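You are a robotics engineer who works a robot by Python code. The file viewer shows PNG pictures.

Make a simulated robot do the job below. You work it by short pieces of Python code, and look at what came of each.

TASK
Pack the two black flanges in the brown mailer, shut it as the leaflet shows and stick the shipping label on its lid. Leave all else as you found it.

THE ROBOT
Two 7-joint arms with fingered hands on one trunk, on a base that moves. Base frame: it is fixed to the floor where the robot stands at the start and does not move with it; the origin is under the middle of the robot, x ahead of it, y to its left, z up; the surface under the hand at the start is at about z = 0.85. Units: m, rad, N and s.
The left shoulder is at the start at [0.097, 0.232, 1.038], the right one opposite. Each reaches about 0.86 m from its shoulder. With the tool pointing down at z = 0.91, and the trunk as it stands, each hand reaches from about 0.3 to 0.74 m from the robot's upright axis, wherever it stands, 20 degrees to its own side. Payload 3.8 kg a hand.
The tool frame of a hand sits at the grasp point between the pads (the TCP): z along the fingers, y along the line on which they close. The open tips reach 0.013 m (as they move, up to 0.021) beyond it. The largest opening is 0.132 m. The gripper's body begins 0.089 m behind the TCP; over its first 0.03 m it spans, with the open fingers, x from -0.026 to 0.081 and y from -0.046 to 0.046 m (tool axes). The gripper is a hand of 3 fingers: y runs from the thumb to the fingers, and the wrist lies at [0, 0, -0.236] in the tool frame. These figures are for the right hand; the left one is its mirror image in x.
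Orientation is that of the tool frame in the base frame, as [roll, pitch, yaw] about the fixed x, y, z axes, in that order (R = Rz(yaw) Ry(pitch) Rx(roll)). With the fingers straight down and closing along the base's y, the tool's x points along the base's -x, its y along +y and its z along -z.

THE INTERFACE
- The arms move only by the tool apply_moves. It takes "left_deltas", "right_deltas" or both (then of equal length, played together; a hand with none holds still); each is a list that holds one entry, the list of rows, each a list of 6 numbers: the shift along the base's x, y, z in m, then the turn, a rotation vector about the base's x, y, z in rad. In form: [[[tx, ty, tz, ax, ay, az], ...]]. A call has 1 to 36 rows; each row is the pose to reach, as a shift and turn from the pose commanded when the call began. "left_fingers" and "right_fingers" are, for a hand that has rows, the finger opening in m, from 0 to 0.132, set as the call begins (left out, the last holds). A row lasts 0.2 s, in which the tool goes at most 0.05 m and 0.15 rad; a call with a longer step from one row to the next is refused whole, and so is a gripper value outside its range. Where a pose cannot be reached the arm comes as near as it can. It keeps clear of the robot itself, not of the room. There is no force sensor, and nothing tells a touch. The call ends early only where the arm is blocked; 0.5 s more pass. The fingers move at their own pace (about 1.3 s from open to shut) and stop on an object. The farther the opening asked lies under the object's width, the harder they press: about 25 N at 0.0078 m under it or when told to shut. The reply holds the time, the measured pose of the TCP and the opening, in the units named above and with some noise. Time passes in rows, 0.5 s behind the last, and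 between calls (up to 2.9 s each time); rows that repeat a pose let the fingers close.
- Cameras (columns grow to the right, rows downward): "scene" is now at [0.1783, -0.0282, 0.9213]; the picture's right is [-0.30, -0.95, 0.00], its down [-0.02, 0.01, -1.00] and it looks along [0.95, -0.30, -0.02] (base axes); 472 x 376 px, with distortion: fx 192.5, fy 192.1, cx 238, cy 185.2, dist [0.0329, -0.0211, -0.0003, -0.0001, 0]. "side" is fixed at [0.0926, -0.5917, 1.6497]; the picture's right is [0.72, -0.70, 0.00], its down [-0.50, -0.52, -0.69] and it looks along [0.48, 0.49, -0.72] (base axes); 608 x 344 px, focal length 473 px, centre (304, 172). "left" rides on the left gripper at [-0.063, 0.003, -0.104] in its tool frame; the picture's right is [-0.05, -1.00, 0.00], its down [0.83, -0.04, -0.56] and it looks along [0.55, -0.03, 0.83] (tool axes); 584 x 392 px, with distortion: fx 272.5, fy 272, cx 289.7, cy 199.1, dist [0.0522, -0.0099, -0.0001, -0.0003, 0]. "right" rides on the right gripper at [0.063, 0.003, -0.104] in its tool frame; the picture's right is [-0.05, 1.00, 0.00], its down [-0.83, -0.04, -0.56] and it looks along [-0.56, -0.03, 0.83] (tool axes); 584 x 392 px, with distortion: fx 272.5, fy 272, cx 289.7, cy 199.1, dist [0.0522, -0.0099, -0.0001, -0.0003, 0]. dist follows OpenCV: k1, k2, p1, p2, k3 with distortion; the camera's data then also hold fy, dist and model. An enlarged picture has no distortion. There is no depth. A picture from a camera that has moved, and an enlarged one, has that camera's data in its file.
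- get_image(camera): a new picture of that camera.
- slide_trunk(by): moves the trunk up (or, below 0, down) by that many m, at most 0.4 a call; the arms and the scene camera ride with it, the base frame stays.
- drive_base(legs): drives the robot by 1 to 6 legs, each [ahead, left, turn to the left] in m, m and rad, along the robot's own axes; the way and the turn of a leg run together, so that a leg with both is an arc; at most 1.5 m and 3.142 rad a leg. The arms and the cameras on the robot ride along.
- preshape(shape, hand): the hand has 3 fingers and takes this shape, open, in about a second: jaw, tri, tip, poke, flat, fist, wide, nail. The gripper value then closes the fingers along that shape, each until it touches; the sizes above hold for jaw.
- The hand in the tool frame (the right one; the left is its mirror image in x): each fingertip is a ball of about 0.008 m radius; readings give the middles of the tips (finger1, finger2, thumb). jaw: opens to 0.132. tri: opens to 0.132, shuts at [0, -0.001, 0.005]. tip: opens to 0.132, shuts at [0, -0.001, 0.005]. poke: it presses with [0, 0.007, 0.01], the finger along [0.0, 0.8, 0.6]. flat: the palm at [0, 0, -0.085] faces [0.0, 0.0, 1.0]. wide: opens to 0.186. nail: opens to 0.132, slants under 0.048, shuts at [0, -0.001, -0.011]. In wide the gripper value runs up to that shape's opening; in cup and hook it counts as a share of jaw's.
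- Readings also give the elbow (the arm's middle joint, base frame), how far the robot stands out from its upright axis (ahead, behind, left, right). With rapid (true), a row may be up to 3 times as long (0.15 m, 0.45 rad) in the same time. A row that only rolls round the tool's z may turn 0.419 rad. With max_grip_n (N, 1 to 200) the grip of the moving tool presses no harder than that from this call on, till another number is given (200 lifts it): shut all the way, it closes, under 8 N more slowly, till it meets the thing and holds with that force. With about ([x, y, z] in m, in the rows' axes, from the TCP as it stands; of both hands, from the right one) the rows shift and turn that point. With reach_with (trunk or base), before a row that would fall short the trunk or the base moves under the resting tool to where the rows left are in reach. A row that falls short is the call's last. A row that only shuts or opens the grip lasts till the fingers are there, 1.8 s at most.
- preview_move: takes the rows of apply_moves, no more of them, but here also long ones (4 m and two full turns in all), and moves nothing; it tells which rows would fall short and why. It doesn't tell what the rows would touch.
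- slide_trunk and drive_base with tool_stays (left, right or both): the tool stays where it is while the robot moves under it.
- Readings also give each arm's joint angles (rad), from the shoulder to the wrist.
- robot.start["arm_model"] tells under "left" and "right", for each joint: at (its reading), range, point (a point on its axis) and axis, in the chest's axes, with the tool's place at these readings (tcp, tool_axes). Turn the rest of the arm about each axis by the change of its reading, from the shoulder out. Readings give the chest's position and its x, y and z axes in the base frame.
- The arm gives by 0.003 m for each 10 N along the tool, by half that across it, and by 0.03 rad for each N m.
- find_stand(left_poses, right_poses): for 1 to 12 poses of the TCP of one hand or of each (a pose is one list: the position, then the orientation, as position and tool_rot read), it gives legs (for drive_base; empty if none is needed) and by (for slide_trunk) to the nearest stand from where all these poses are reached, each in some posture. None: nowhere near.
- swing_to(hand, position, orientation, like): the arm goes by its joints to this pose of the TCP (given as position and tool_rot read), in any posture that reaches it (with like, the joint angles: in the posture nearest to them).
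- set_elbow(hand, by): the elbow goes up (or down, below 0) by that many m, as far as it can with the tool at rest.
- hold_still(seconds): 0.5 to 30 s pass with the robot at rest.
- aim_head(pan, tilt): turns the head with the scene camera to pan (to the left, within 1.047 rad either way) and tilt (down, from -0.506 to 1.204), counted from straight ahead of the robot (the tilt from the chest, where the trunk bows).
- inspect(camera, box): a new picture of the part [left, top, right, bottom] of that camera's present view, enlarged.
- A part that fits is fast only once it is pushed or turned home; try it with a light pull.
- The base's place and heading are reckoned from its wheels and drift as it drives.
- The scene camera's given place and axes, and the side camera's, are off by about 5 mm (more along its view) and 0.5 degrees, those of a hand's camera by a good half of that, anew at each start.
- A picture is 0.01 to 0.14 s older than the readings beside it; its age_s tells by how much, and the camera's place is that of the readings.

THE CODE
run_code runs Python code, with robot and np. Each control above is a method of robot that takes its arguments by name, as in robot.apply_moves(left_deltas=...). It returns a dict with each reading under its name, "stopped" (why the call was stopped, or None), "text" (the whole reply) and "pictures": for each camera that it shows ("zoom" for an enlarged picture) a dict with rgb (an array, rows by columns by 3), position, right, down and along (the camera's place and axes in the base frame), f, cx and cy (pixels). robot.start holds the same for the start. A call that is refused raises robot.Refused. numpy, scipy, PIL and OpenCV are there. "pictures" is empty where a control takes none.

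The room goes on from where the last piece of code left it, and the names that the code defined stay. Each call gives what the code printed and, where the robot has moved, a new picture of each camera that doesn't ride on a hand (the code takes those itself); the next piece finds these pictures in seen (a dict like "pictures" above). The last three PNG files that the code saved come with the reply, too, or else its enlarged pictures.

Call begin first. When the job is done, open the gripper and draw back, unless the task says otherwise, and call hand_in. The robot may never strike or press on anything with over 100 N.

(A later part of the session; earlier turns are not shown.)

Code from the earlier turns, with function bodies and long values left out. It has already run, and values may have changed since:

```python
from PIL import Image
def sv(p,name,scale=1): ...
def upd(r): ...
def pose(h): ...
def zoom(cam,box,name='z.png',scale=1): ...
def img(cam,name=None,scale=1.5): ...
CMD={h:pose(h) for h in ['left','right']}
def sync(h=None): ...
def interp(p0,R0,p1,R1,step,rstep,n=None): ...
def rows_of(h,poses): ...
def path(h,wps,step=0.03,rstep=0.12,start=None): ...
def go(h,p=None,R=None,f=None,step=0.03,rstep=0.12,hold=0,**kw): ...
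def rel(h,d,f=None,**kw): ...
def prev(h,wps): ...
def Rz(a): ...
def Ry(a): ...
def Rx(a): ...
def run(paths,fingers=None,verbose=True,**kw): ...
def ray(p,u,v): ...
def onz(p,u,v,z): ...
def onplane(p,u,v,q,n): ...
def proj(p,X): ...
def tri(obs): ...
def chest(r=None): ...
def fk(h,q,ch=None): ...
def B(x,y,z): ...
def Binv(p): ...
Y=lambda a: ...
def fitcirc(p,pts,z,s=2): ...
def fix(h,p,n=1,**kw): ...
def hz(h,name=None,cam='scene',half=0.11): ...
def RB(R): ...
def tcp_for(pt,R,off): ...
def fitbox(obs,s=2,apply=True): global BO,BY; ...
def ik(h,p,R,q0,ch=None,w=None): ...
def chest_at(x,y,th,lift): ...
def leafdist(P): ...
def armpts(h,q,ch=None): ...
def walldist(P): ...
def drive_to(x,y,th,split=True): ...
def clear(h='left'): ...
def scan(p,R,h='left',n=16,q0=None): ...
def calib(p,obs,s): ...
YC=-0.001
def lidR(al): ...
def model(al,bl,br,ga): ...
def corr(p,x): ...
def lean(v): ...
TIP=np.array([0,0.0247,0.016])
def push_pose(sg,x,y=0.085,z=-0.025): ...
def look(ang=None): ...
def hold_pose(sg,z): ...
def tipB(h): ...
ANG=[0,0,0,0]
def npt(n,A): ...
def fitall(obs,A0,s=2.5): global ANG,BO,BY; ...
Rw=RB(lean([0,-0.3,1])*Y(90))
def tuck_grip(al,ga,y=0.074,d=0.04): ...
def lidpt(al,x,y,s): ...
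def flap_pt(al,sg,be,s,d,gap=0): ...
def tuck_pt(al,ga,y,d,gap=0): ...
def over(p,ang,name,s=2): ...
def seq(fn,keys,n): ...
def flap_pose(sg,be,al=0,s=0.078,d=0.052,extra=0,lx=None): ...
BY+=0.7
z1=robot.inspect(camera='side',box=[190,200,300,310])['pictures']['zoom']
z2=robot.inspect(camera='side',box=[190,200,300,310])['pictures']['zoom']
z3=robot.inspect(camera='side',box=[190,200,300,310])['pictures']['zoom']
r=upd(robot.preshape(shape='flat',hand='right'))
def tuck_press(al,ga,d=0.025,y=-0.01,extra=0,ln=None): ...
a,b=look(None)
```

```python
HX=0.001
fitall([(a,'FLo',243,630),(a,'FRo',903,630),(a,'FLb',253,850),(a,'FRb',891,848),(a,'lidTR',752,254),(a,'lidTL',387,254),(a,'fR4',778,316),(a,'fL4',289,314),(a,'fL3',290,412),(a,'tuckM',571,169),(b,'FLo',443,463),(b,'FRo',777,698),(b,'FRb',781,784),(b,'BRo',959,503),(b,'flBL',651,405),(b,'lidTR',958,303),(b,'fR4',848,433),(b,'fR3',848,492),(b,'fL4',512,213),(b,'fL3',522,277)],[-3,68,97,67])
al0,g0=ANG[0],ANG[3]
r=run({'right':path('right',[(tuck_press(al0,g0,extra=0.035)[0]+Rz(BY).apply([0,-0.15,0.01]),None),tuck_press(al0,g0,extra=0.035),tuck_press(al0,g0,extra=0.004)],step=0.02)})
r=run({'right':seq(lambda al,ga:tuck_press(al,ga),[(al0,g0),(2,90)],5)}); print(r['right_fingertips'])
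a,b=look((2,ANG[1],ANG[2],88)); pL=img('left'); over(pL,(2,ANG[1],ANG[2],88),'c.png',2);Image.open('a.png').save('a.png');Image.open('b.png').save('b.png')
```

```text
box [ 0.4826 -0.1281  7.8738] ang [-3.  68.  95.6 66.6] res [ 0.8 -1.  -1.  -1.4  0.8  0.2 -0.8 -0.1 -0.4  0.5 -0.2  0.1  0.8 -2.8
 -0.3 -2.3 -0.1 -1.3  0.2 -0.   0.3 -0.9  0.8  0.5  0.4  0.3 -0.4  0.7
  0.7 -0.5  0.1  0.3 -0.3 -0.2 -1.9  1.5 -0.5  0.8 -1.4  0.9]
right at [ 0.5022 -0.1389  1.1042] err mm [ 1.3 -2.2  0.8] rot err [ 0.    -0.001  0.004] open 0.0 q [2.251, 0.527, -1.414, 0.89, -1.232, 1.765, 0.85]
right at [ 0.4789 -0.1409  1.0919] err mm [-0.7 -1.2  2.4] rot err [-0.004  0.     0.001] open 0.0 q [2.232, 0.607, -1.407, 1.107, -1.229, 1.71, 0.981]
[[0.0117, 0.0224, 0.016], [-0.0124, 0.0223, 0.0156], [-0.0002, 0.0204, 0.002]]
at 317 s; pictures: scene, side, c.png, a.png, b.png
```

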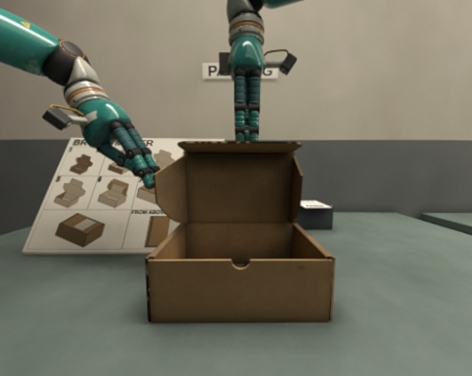

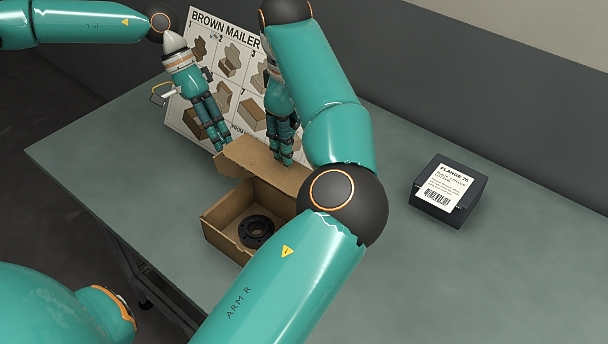

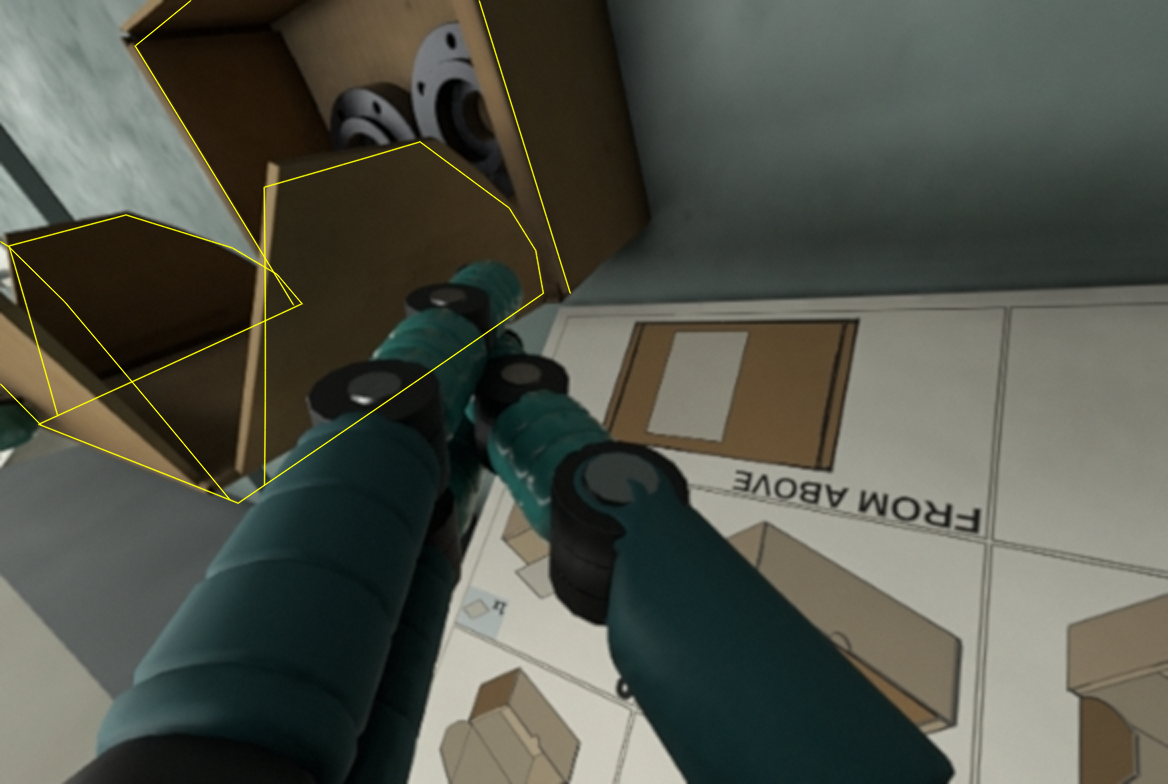

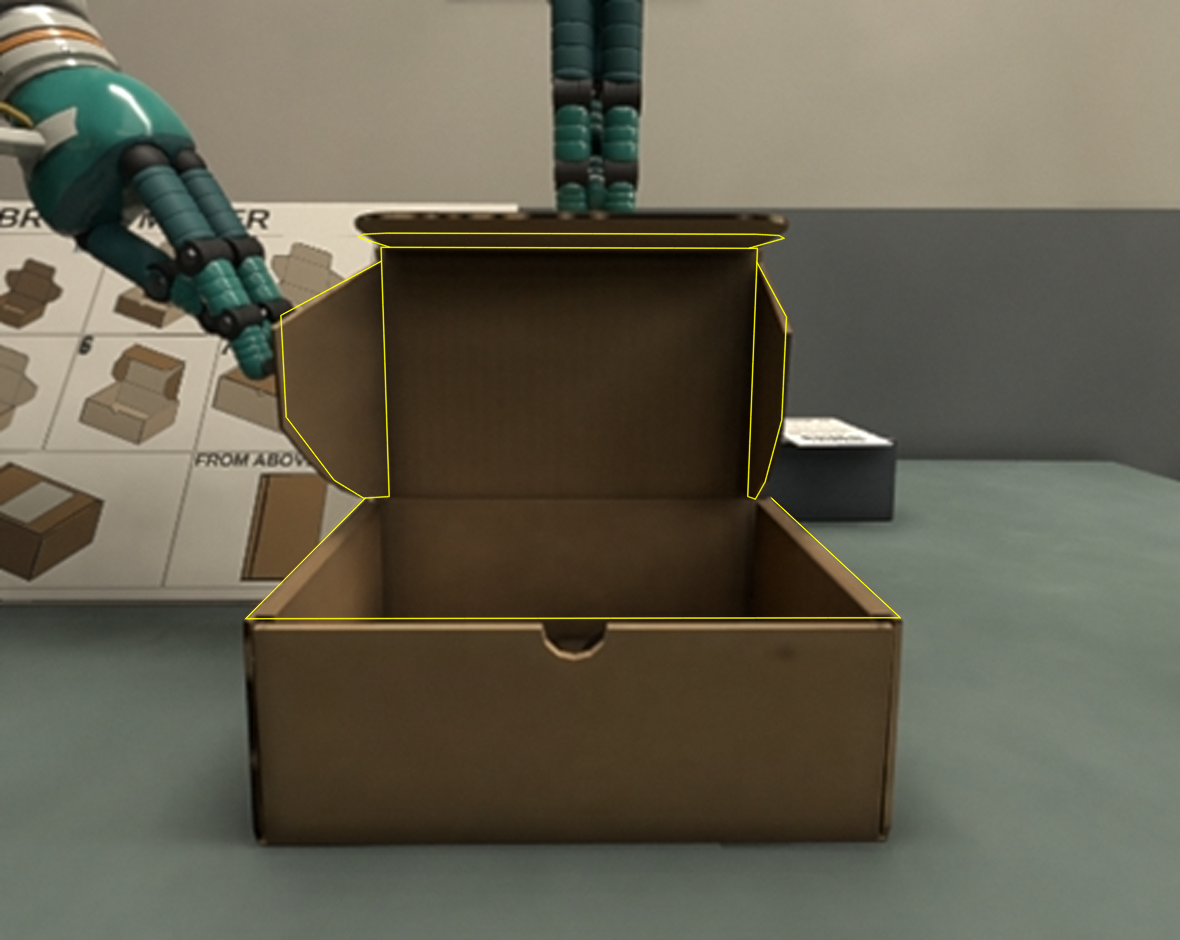

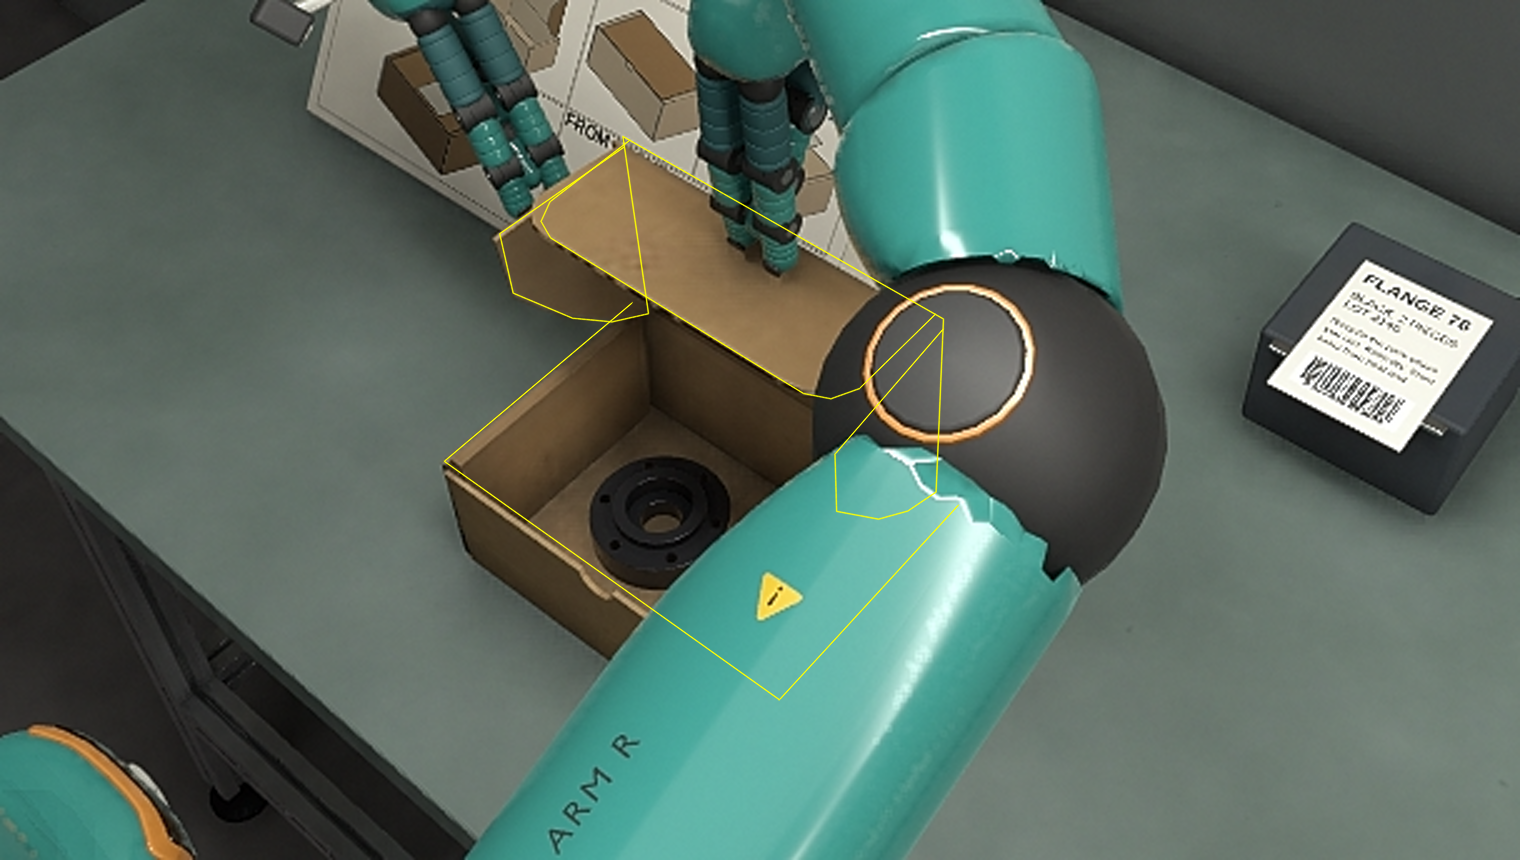

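```python
r=run({'right':[tuck_press(2,96)]})
r=run({'left':seq(lambda be:flap_pose(1,be,al=6,s=0.082,d=0.05),[(50,),(96,)],9)})
a,b=look((6,95,96,84)); pL=img('left'); over(pL,(6,95,96,84),'c.png',2);Image.open('a.png').save('a.png');Image.open('b.png').save('b.png')
```

```text
right at [ 0.478  -0.1417  1.0896] err mm [-0.6 -1.9  2.8] rot err [-0.002  0.001  0.003] open 0.0 q [2.229, 0.613, -1.405, 1.122, -1.229, 1.707, 0.988]
left at [ 0.4126 -0.0041  1.0065] err mm [-1.4 -1.2  1.6] rot err [-0.001 -0.001 -0.   ] open 0.0 q [2.053, 1.419, -1.728, 1.868, -0.752, 0.801, 1.77]
at 320 s; pictures: scene, side, c.png, a.png, b.png
```

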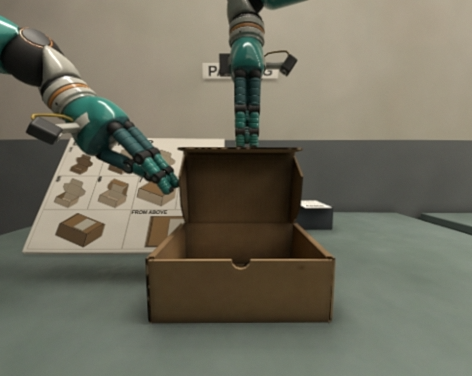

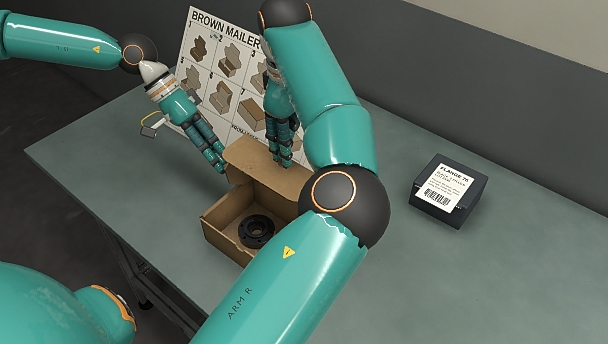

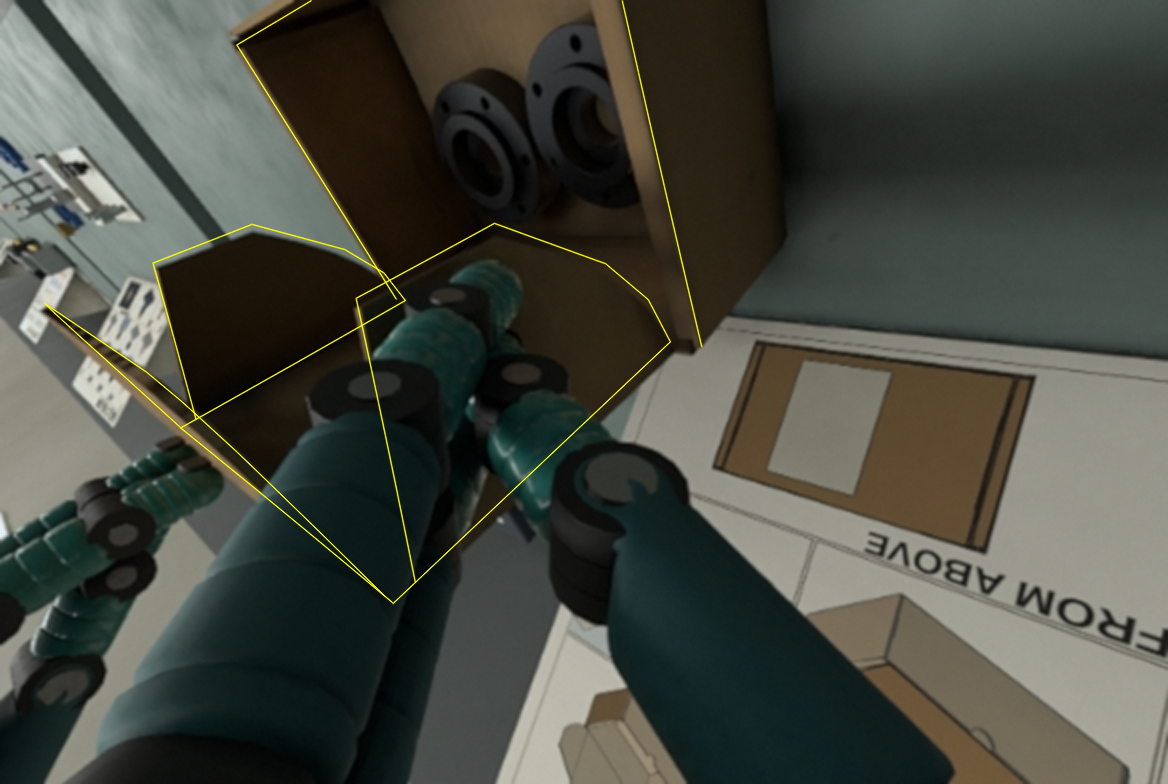

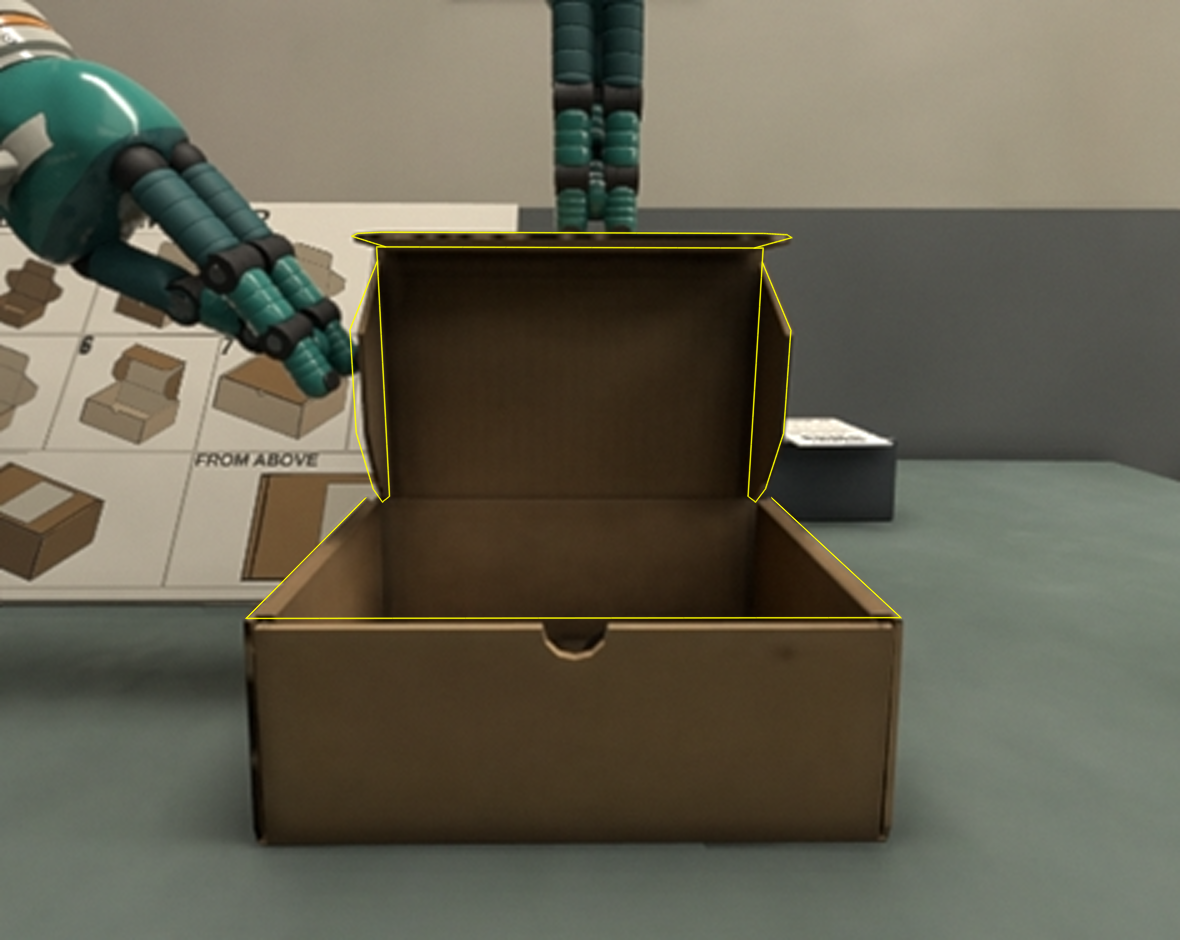

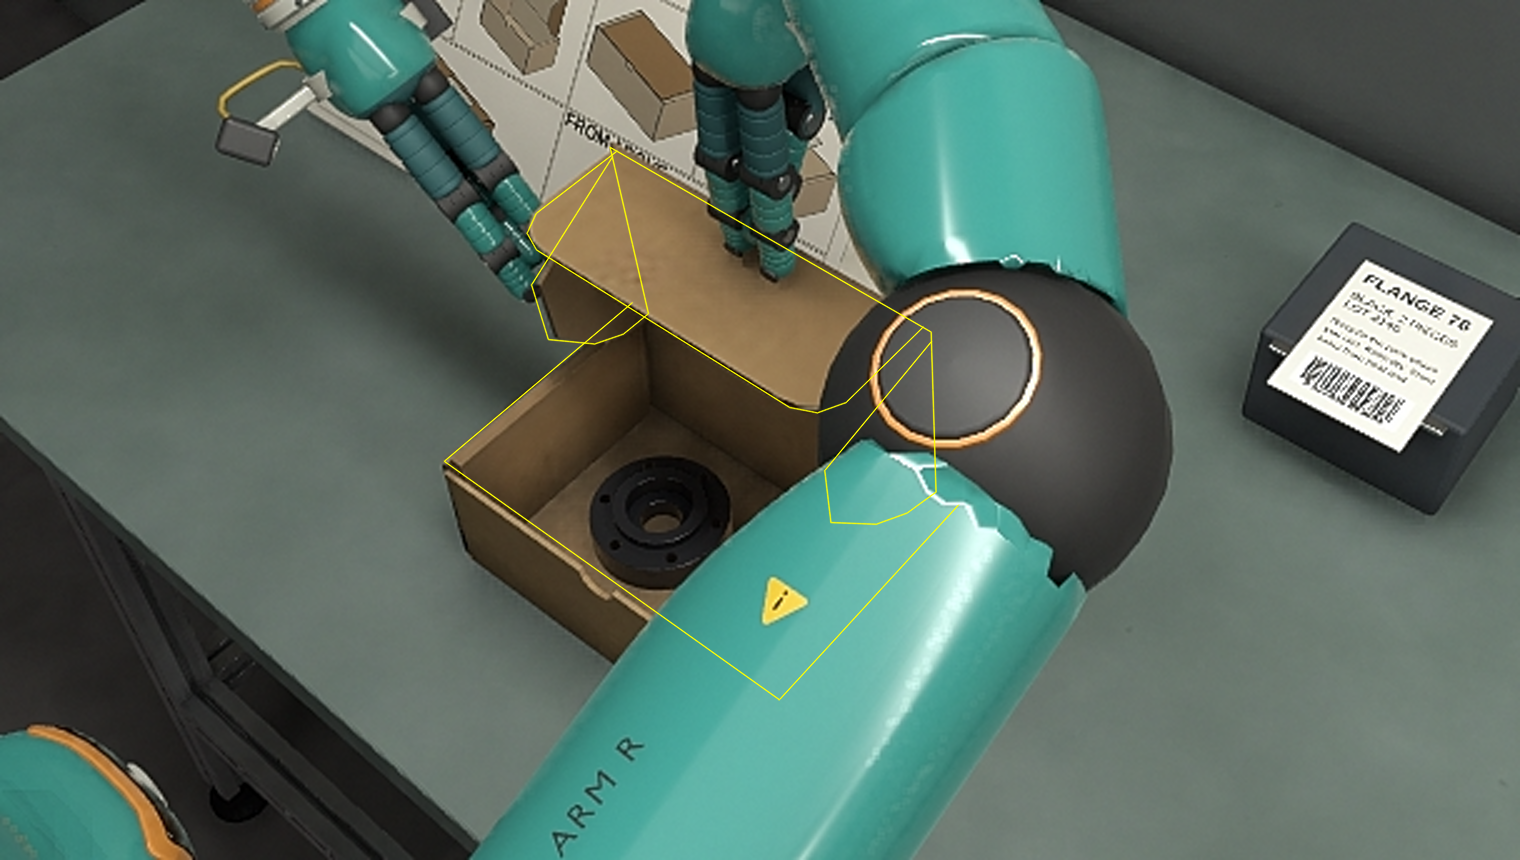

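```python
r=run({'right':seq(lambda al:tuck_press(al,96),[(2,),(21,)],8),'left':seq(lambda al,s,d:flap_pose(1,96,al=al,s=s,d=d),[(6,0.082,0.05),(25,0.085,0.048)],8)})
def look3(ang,h='left'):
    p=robot.get_image(camera=h)['pictures'][h]; over(p,ang,'c.png',2); a,b=look(ang); return a,b,p
a,b,pL=look3((25,96,96,84))
```

```text
right at [ 0.431  -0.1473  1.0756] err mm [-1.4 -1.1  2.7] rot err [0.003 0.003 0.002] open 0.0 q [2.238, 0.77, -1.405, 1.588, -1.33, 1.552, 1.283]
left at [ 0.3921 -0.007   0.9863] err mm [-1.1 -1.4  1.4] rot err [-0.001 -0.001 -0.   ] open 0.0 q [2.026, 1.454, -1.751, 1.958, -0.796, 0.735, 1.789]
at 322 s; pictures: scene, side, c.png, a.png, b.png
```

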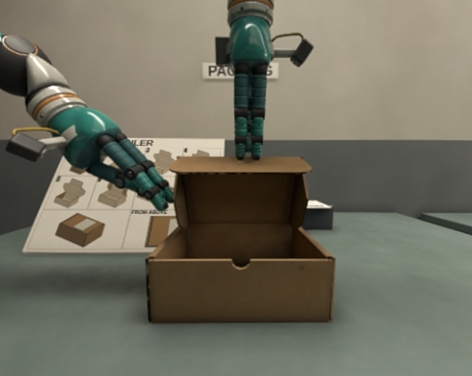

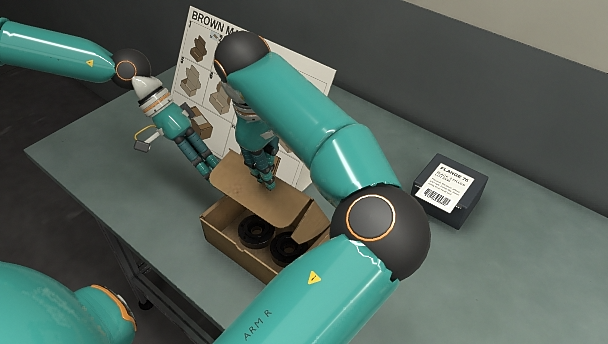

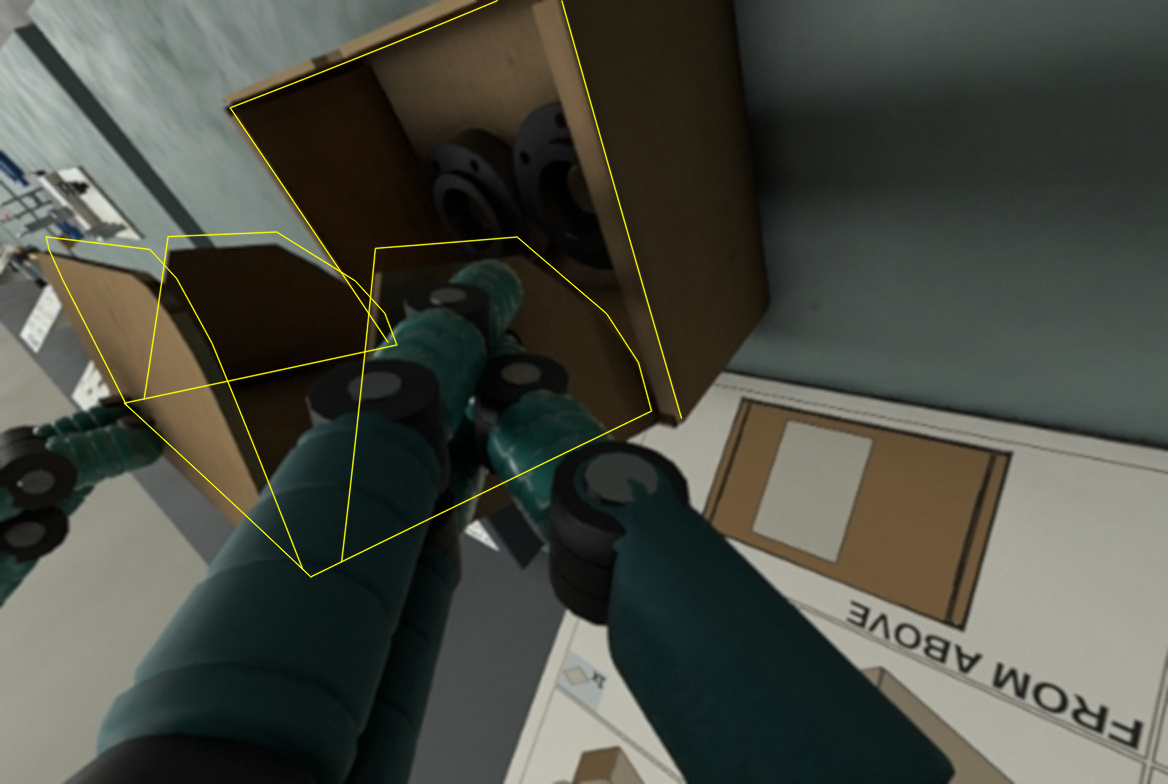

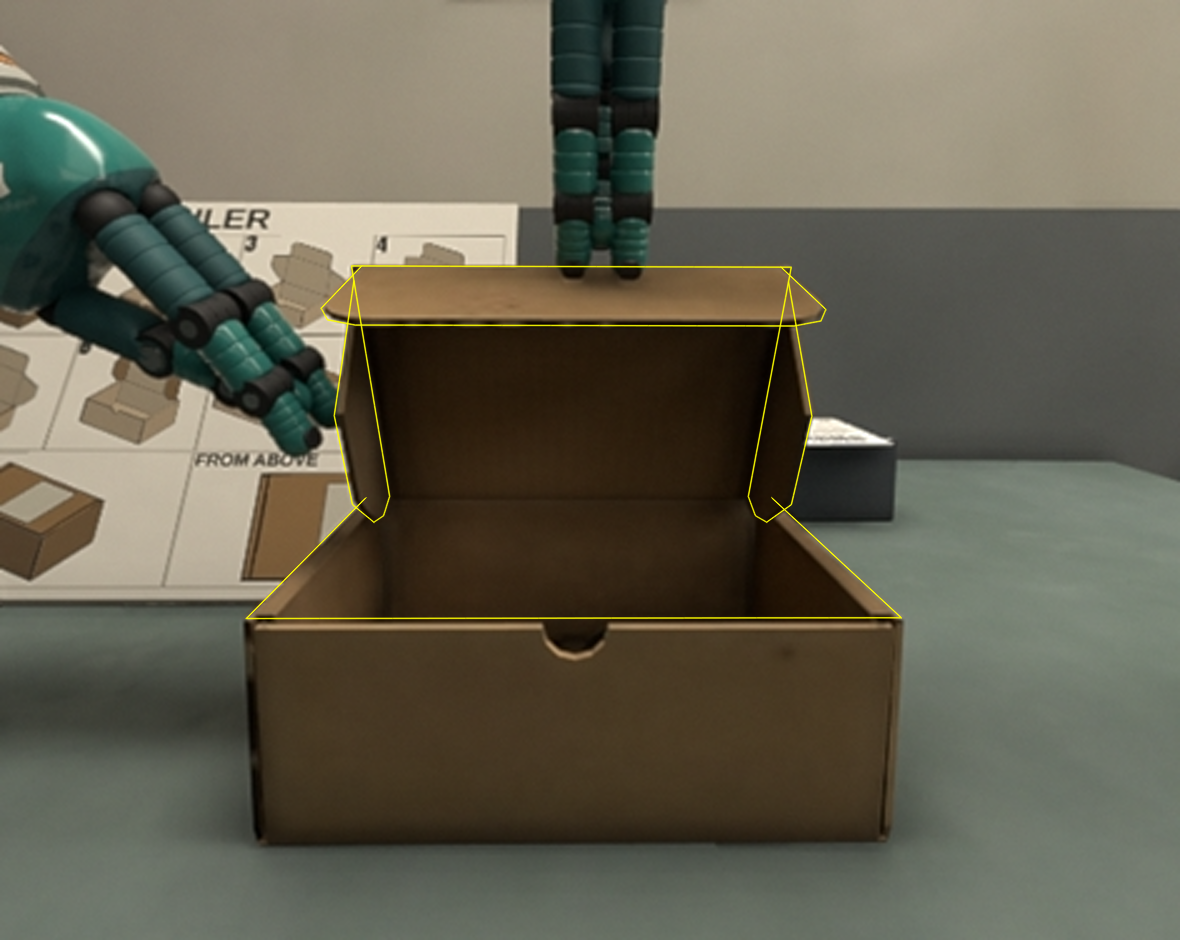

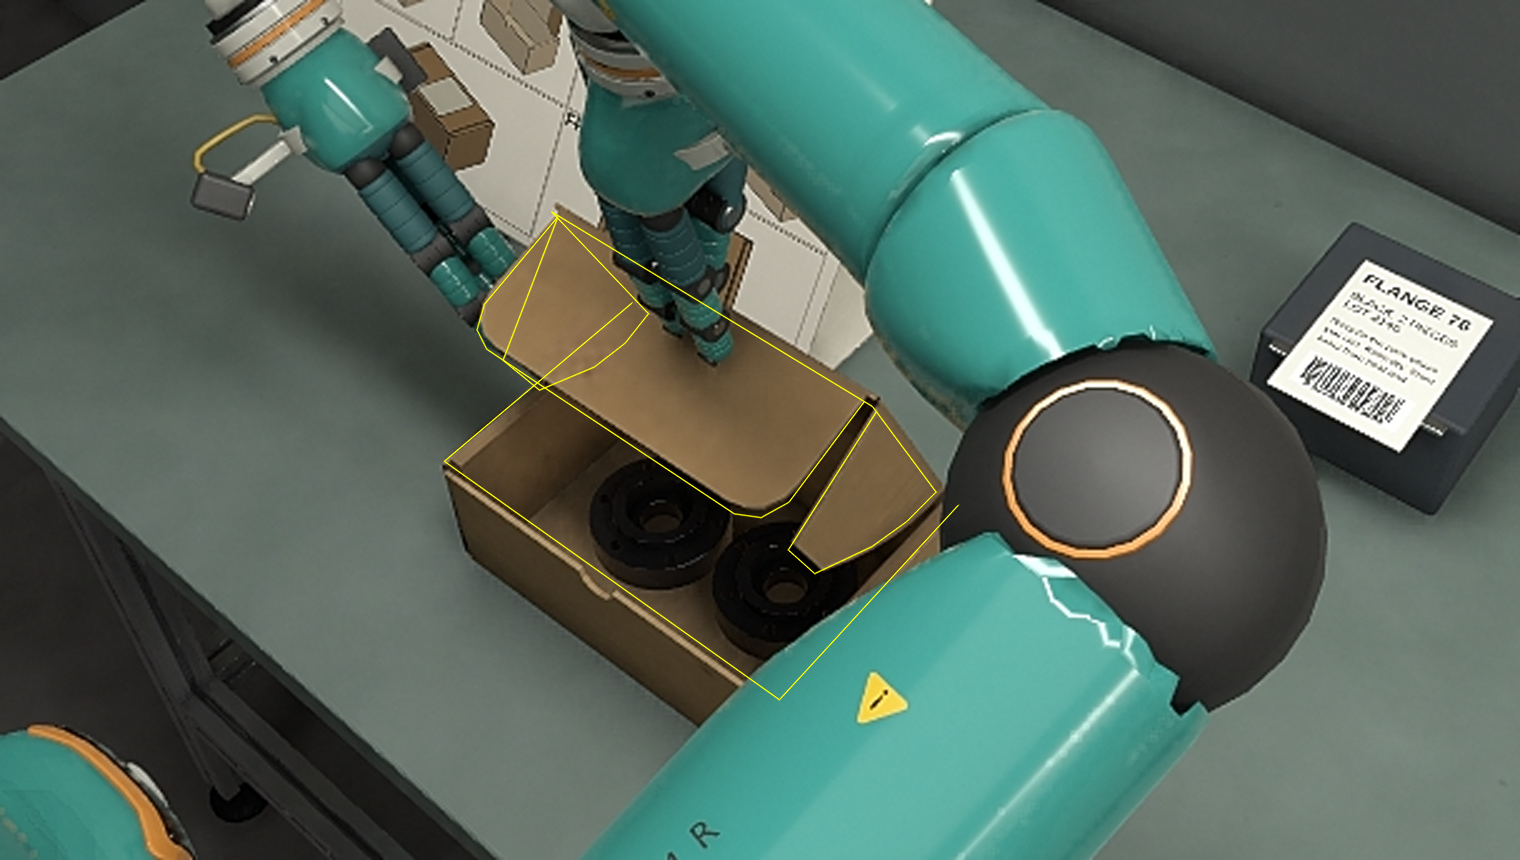

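```python
r=run({'right':seq(lambda al,ga:tuck_press(al,ga),[(21,96),(41,94)],9),'left':seq(lambda al,s,d:flap_pose(1,96,al=al,s=s,d=d),[(25,0.085,0.048),(43,0.086,0.045)],9)})
print(r['right_fingertips'])
a,b,pL=look3((43,96,96,84))
```

```text
right at [ 0.3905 -0.1519  1.0468] err mm [-0.9 -0.1  2.4] rot err [-0.002  0.004  0.003] open 0.0 q [2.246, 0.827, -1.436, 1.937, -1.513, 1.456, 1.581]
left at [ 0.3792 -0.008   0.961 ] err mm [-2.1 -1.   1. ] rot err [ 0.    -0.001 -0.001] open 0.0 q [1.986, 1.461, -1.775, 2.009, -0.838, 0.667, 1.791]
[[0.0117, 0.0224, 0.016], [-0.0122, 0.0209, 0.0161], [-0.0002, 0.0204, 0.002]]
at 324 s; pictures: scene, side, c.png, a.png, b.png
```

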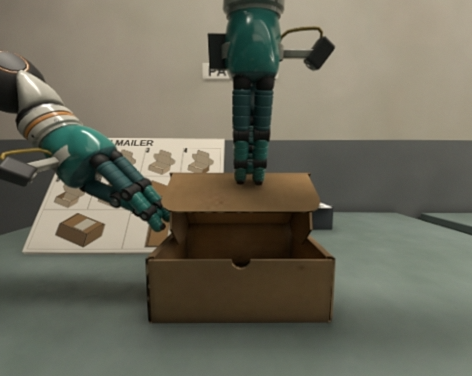

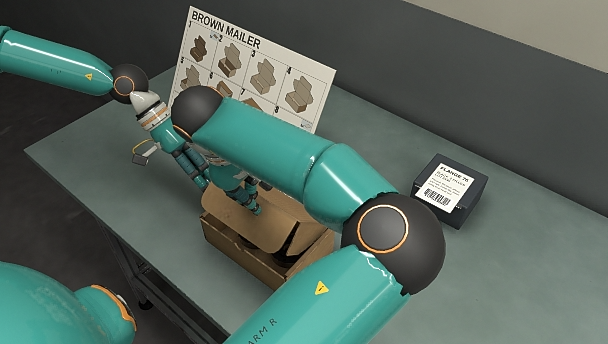

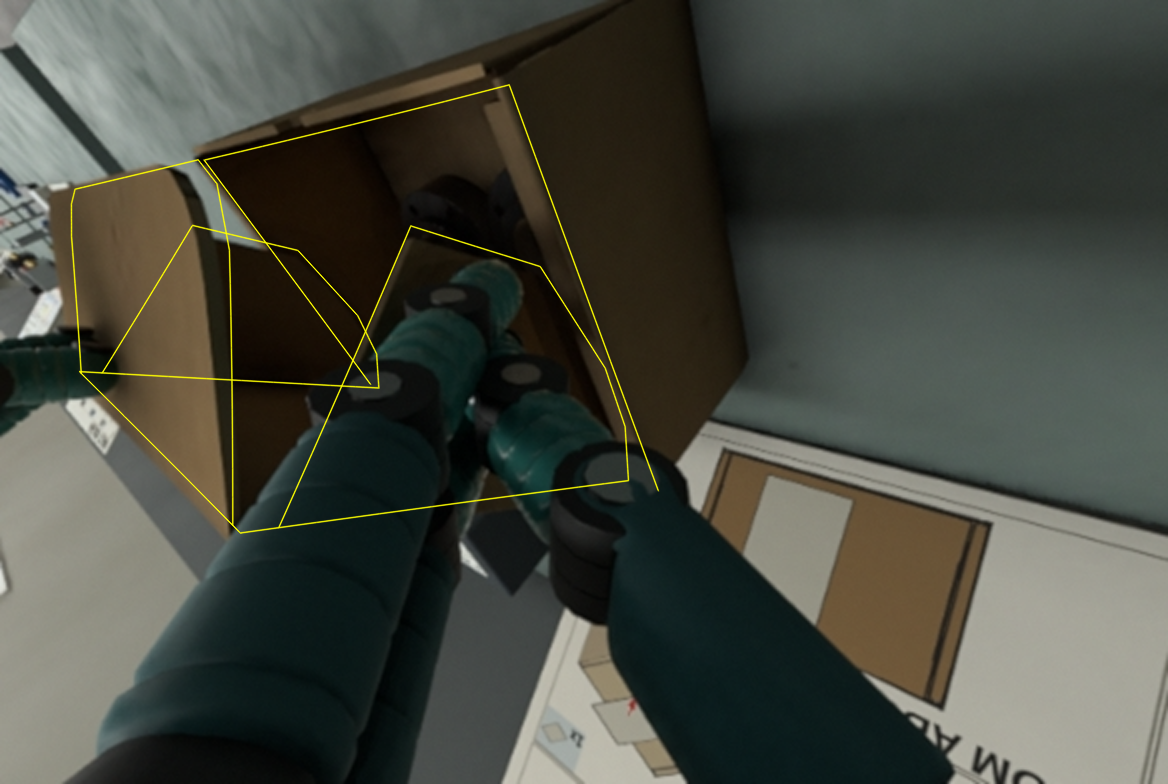

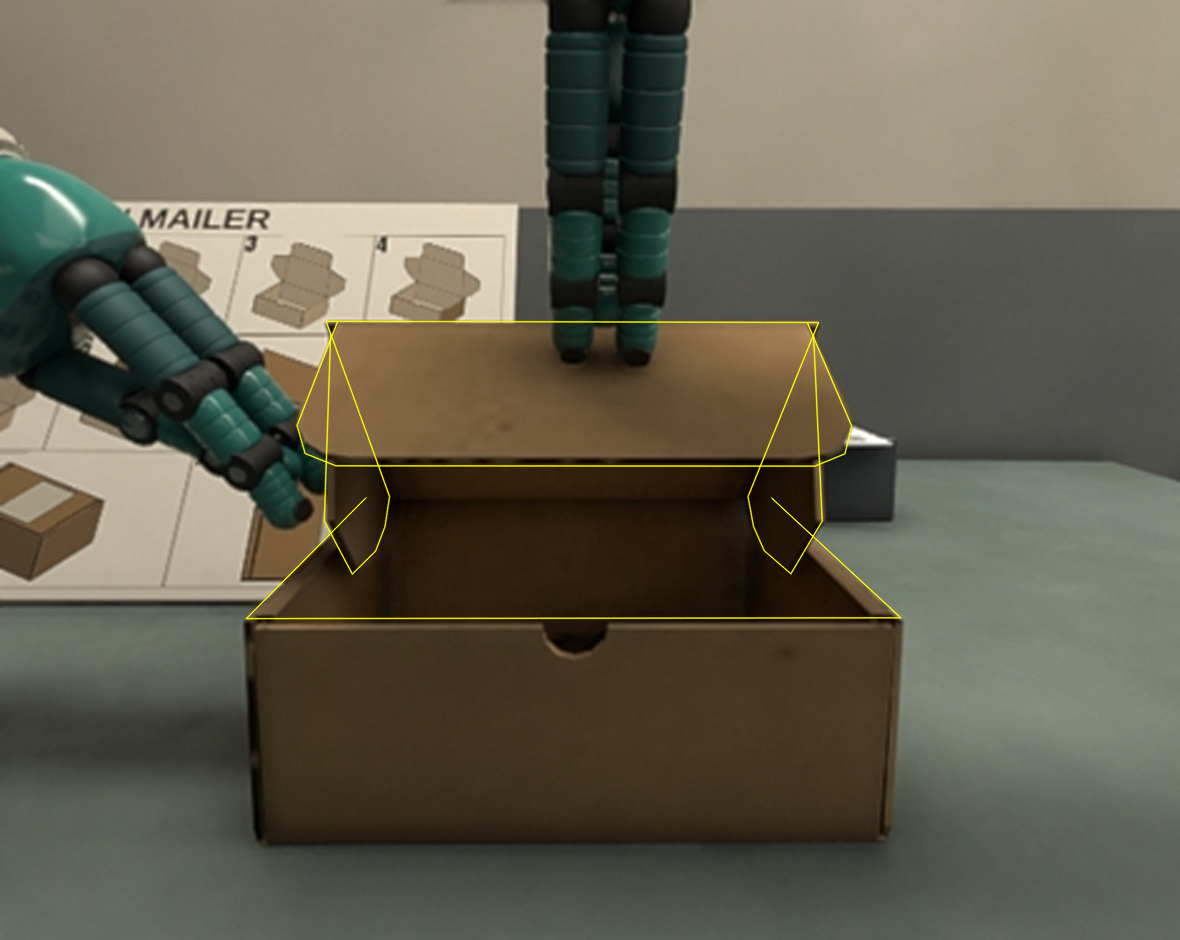

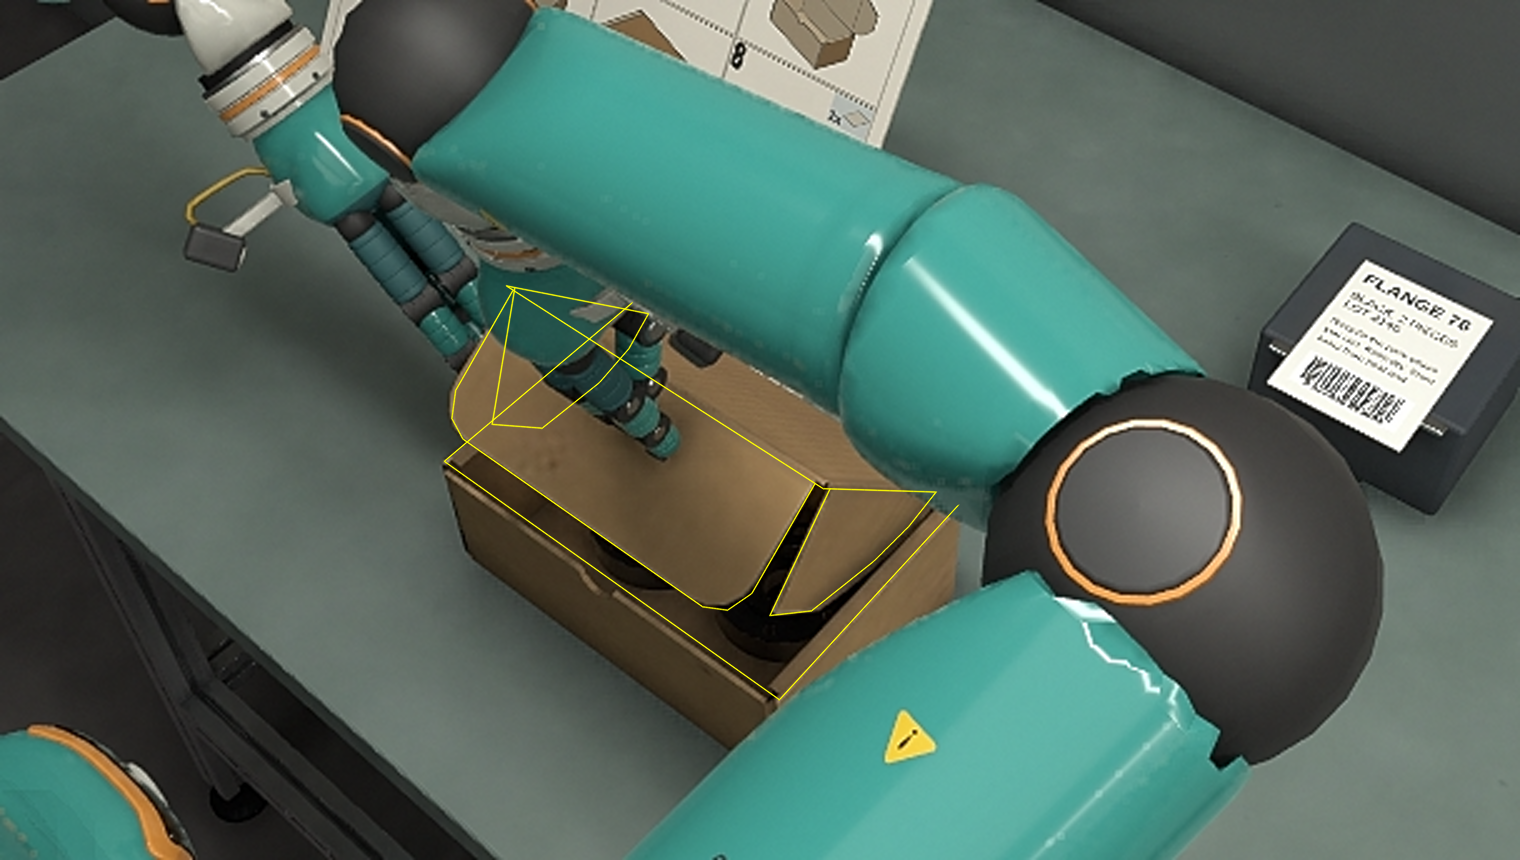

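```python
def lid_press(al,s=0.085,y=0.035,extra=0,ly=0.5):
    R=lean([np.interp(al,[40,90],[0.25,0.0]),ly,1])*Y(160); n=lidR(al).apply([1,0,0])
    gap=0.010+0.012*abs(R.apply([1,0,0])@n)+extra
    c=lidpt(al,gap,YC+y,s); R=RB(R)
    return tcp_for(B(*c),R,TIP),R
p=CMD['left'][0]
W=[(p+Rz(BY).apply([0,0.035,0.005]),None),(p+Rz(BY).apply([0.03,0.05,0.06]),None),lid_press(42,y=0.13,extra=0.025),lid_press(42,extra=0.025),lid_press(42,extra=0.004)]
prev('left',W+[lid_press(65),lid_press(90)])
r=run({'left':path('left',W[:1],step=0.008)})
r=run({'left':path('left',W[1:],step=0.02)})
r=run({'left':[lid_press(42),lid_press(44),lid_press(45)]}); print(r['left_fingertips'])
a,b,pL=look3((45,90,96,80))
```

```text
every row is in reach
left fingertips at the last pose, as now bent (base frame): [[0.382, -0.103, 0.94], [0.405, -0.108, 0.945], [0.393, -0.098, 0.954]]
left at [0.3752 0.0269 0.9648] err mm [-1.3 -0.8 -0.2] rot err [ 0.    -0.002  0.002] open 0.0 q [1.951, 1.541, -1.745, 1.986, -0.787, 0.738, 1.688]
left at [ 0.443  -0.0718  1.0105] err mm [-2.3 -0.5 -0.4] rot err [-0.002 -0.006  0.001] open 0.0 q [2.166, 0.965, -1.766, 1.4, -0.653, 1.225, 1.901]
left at [ 0.4379 -0.0735  1.0079] err mm [-0.3 -1.3  2.1] rot err [-0.005 -0.001  0.002] open 0.0 q [2.168, 0.984, -1.77, 1.449, -0.665, 1.194, 1.916]
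[[-0.0123, 0.0217, 0.0161], [0.0129, 0.0224, 0.0155], [-0.0009, 0.0215, 0.0025]]
at 330 s; pictures: scene, side, c.png, a.png, b.png
```

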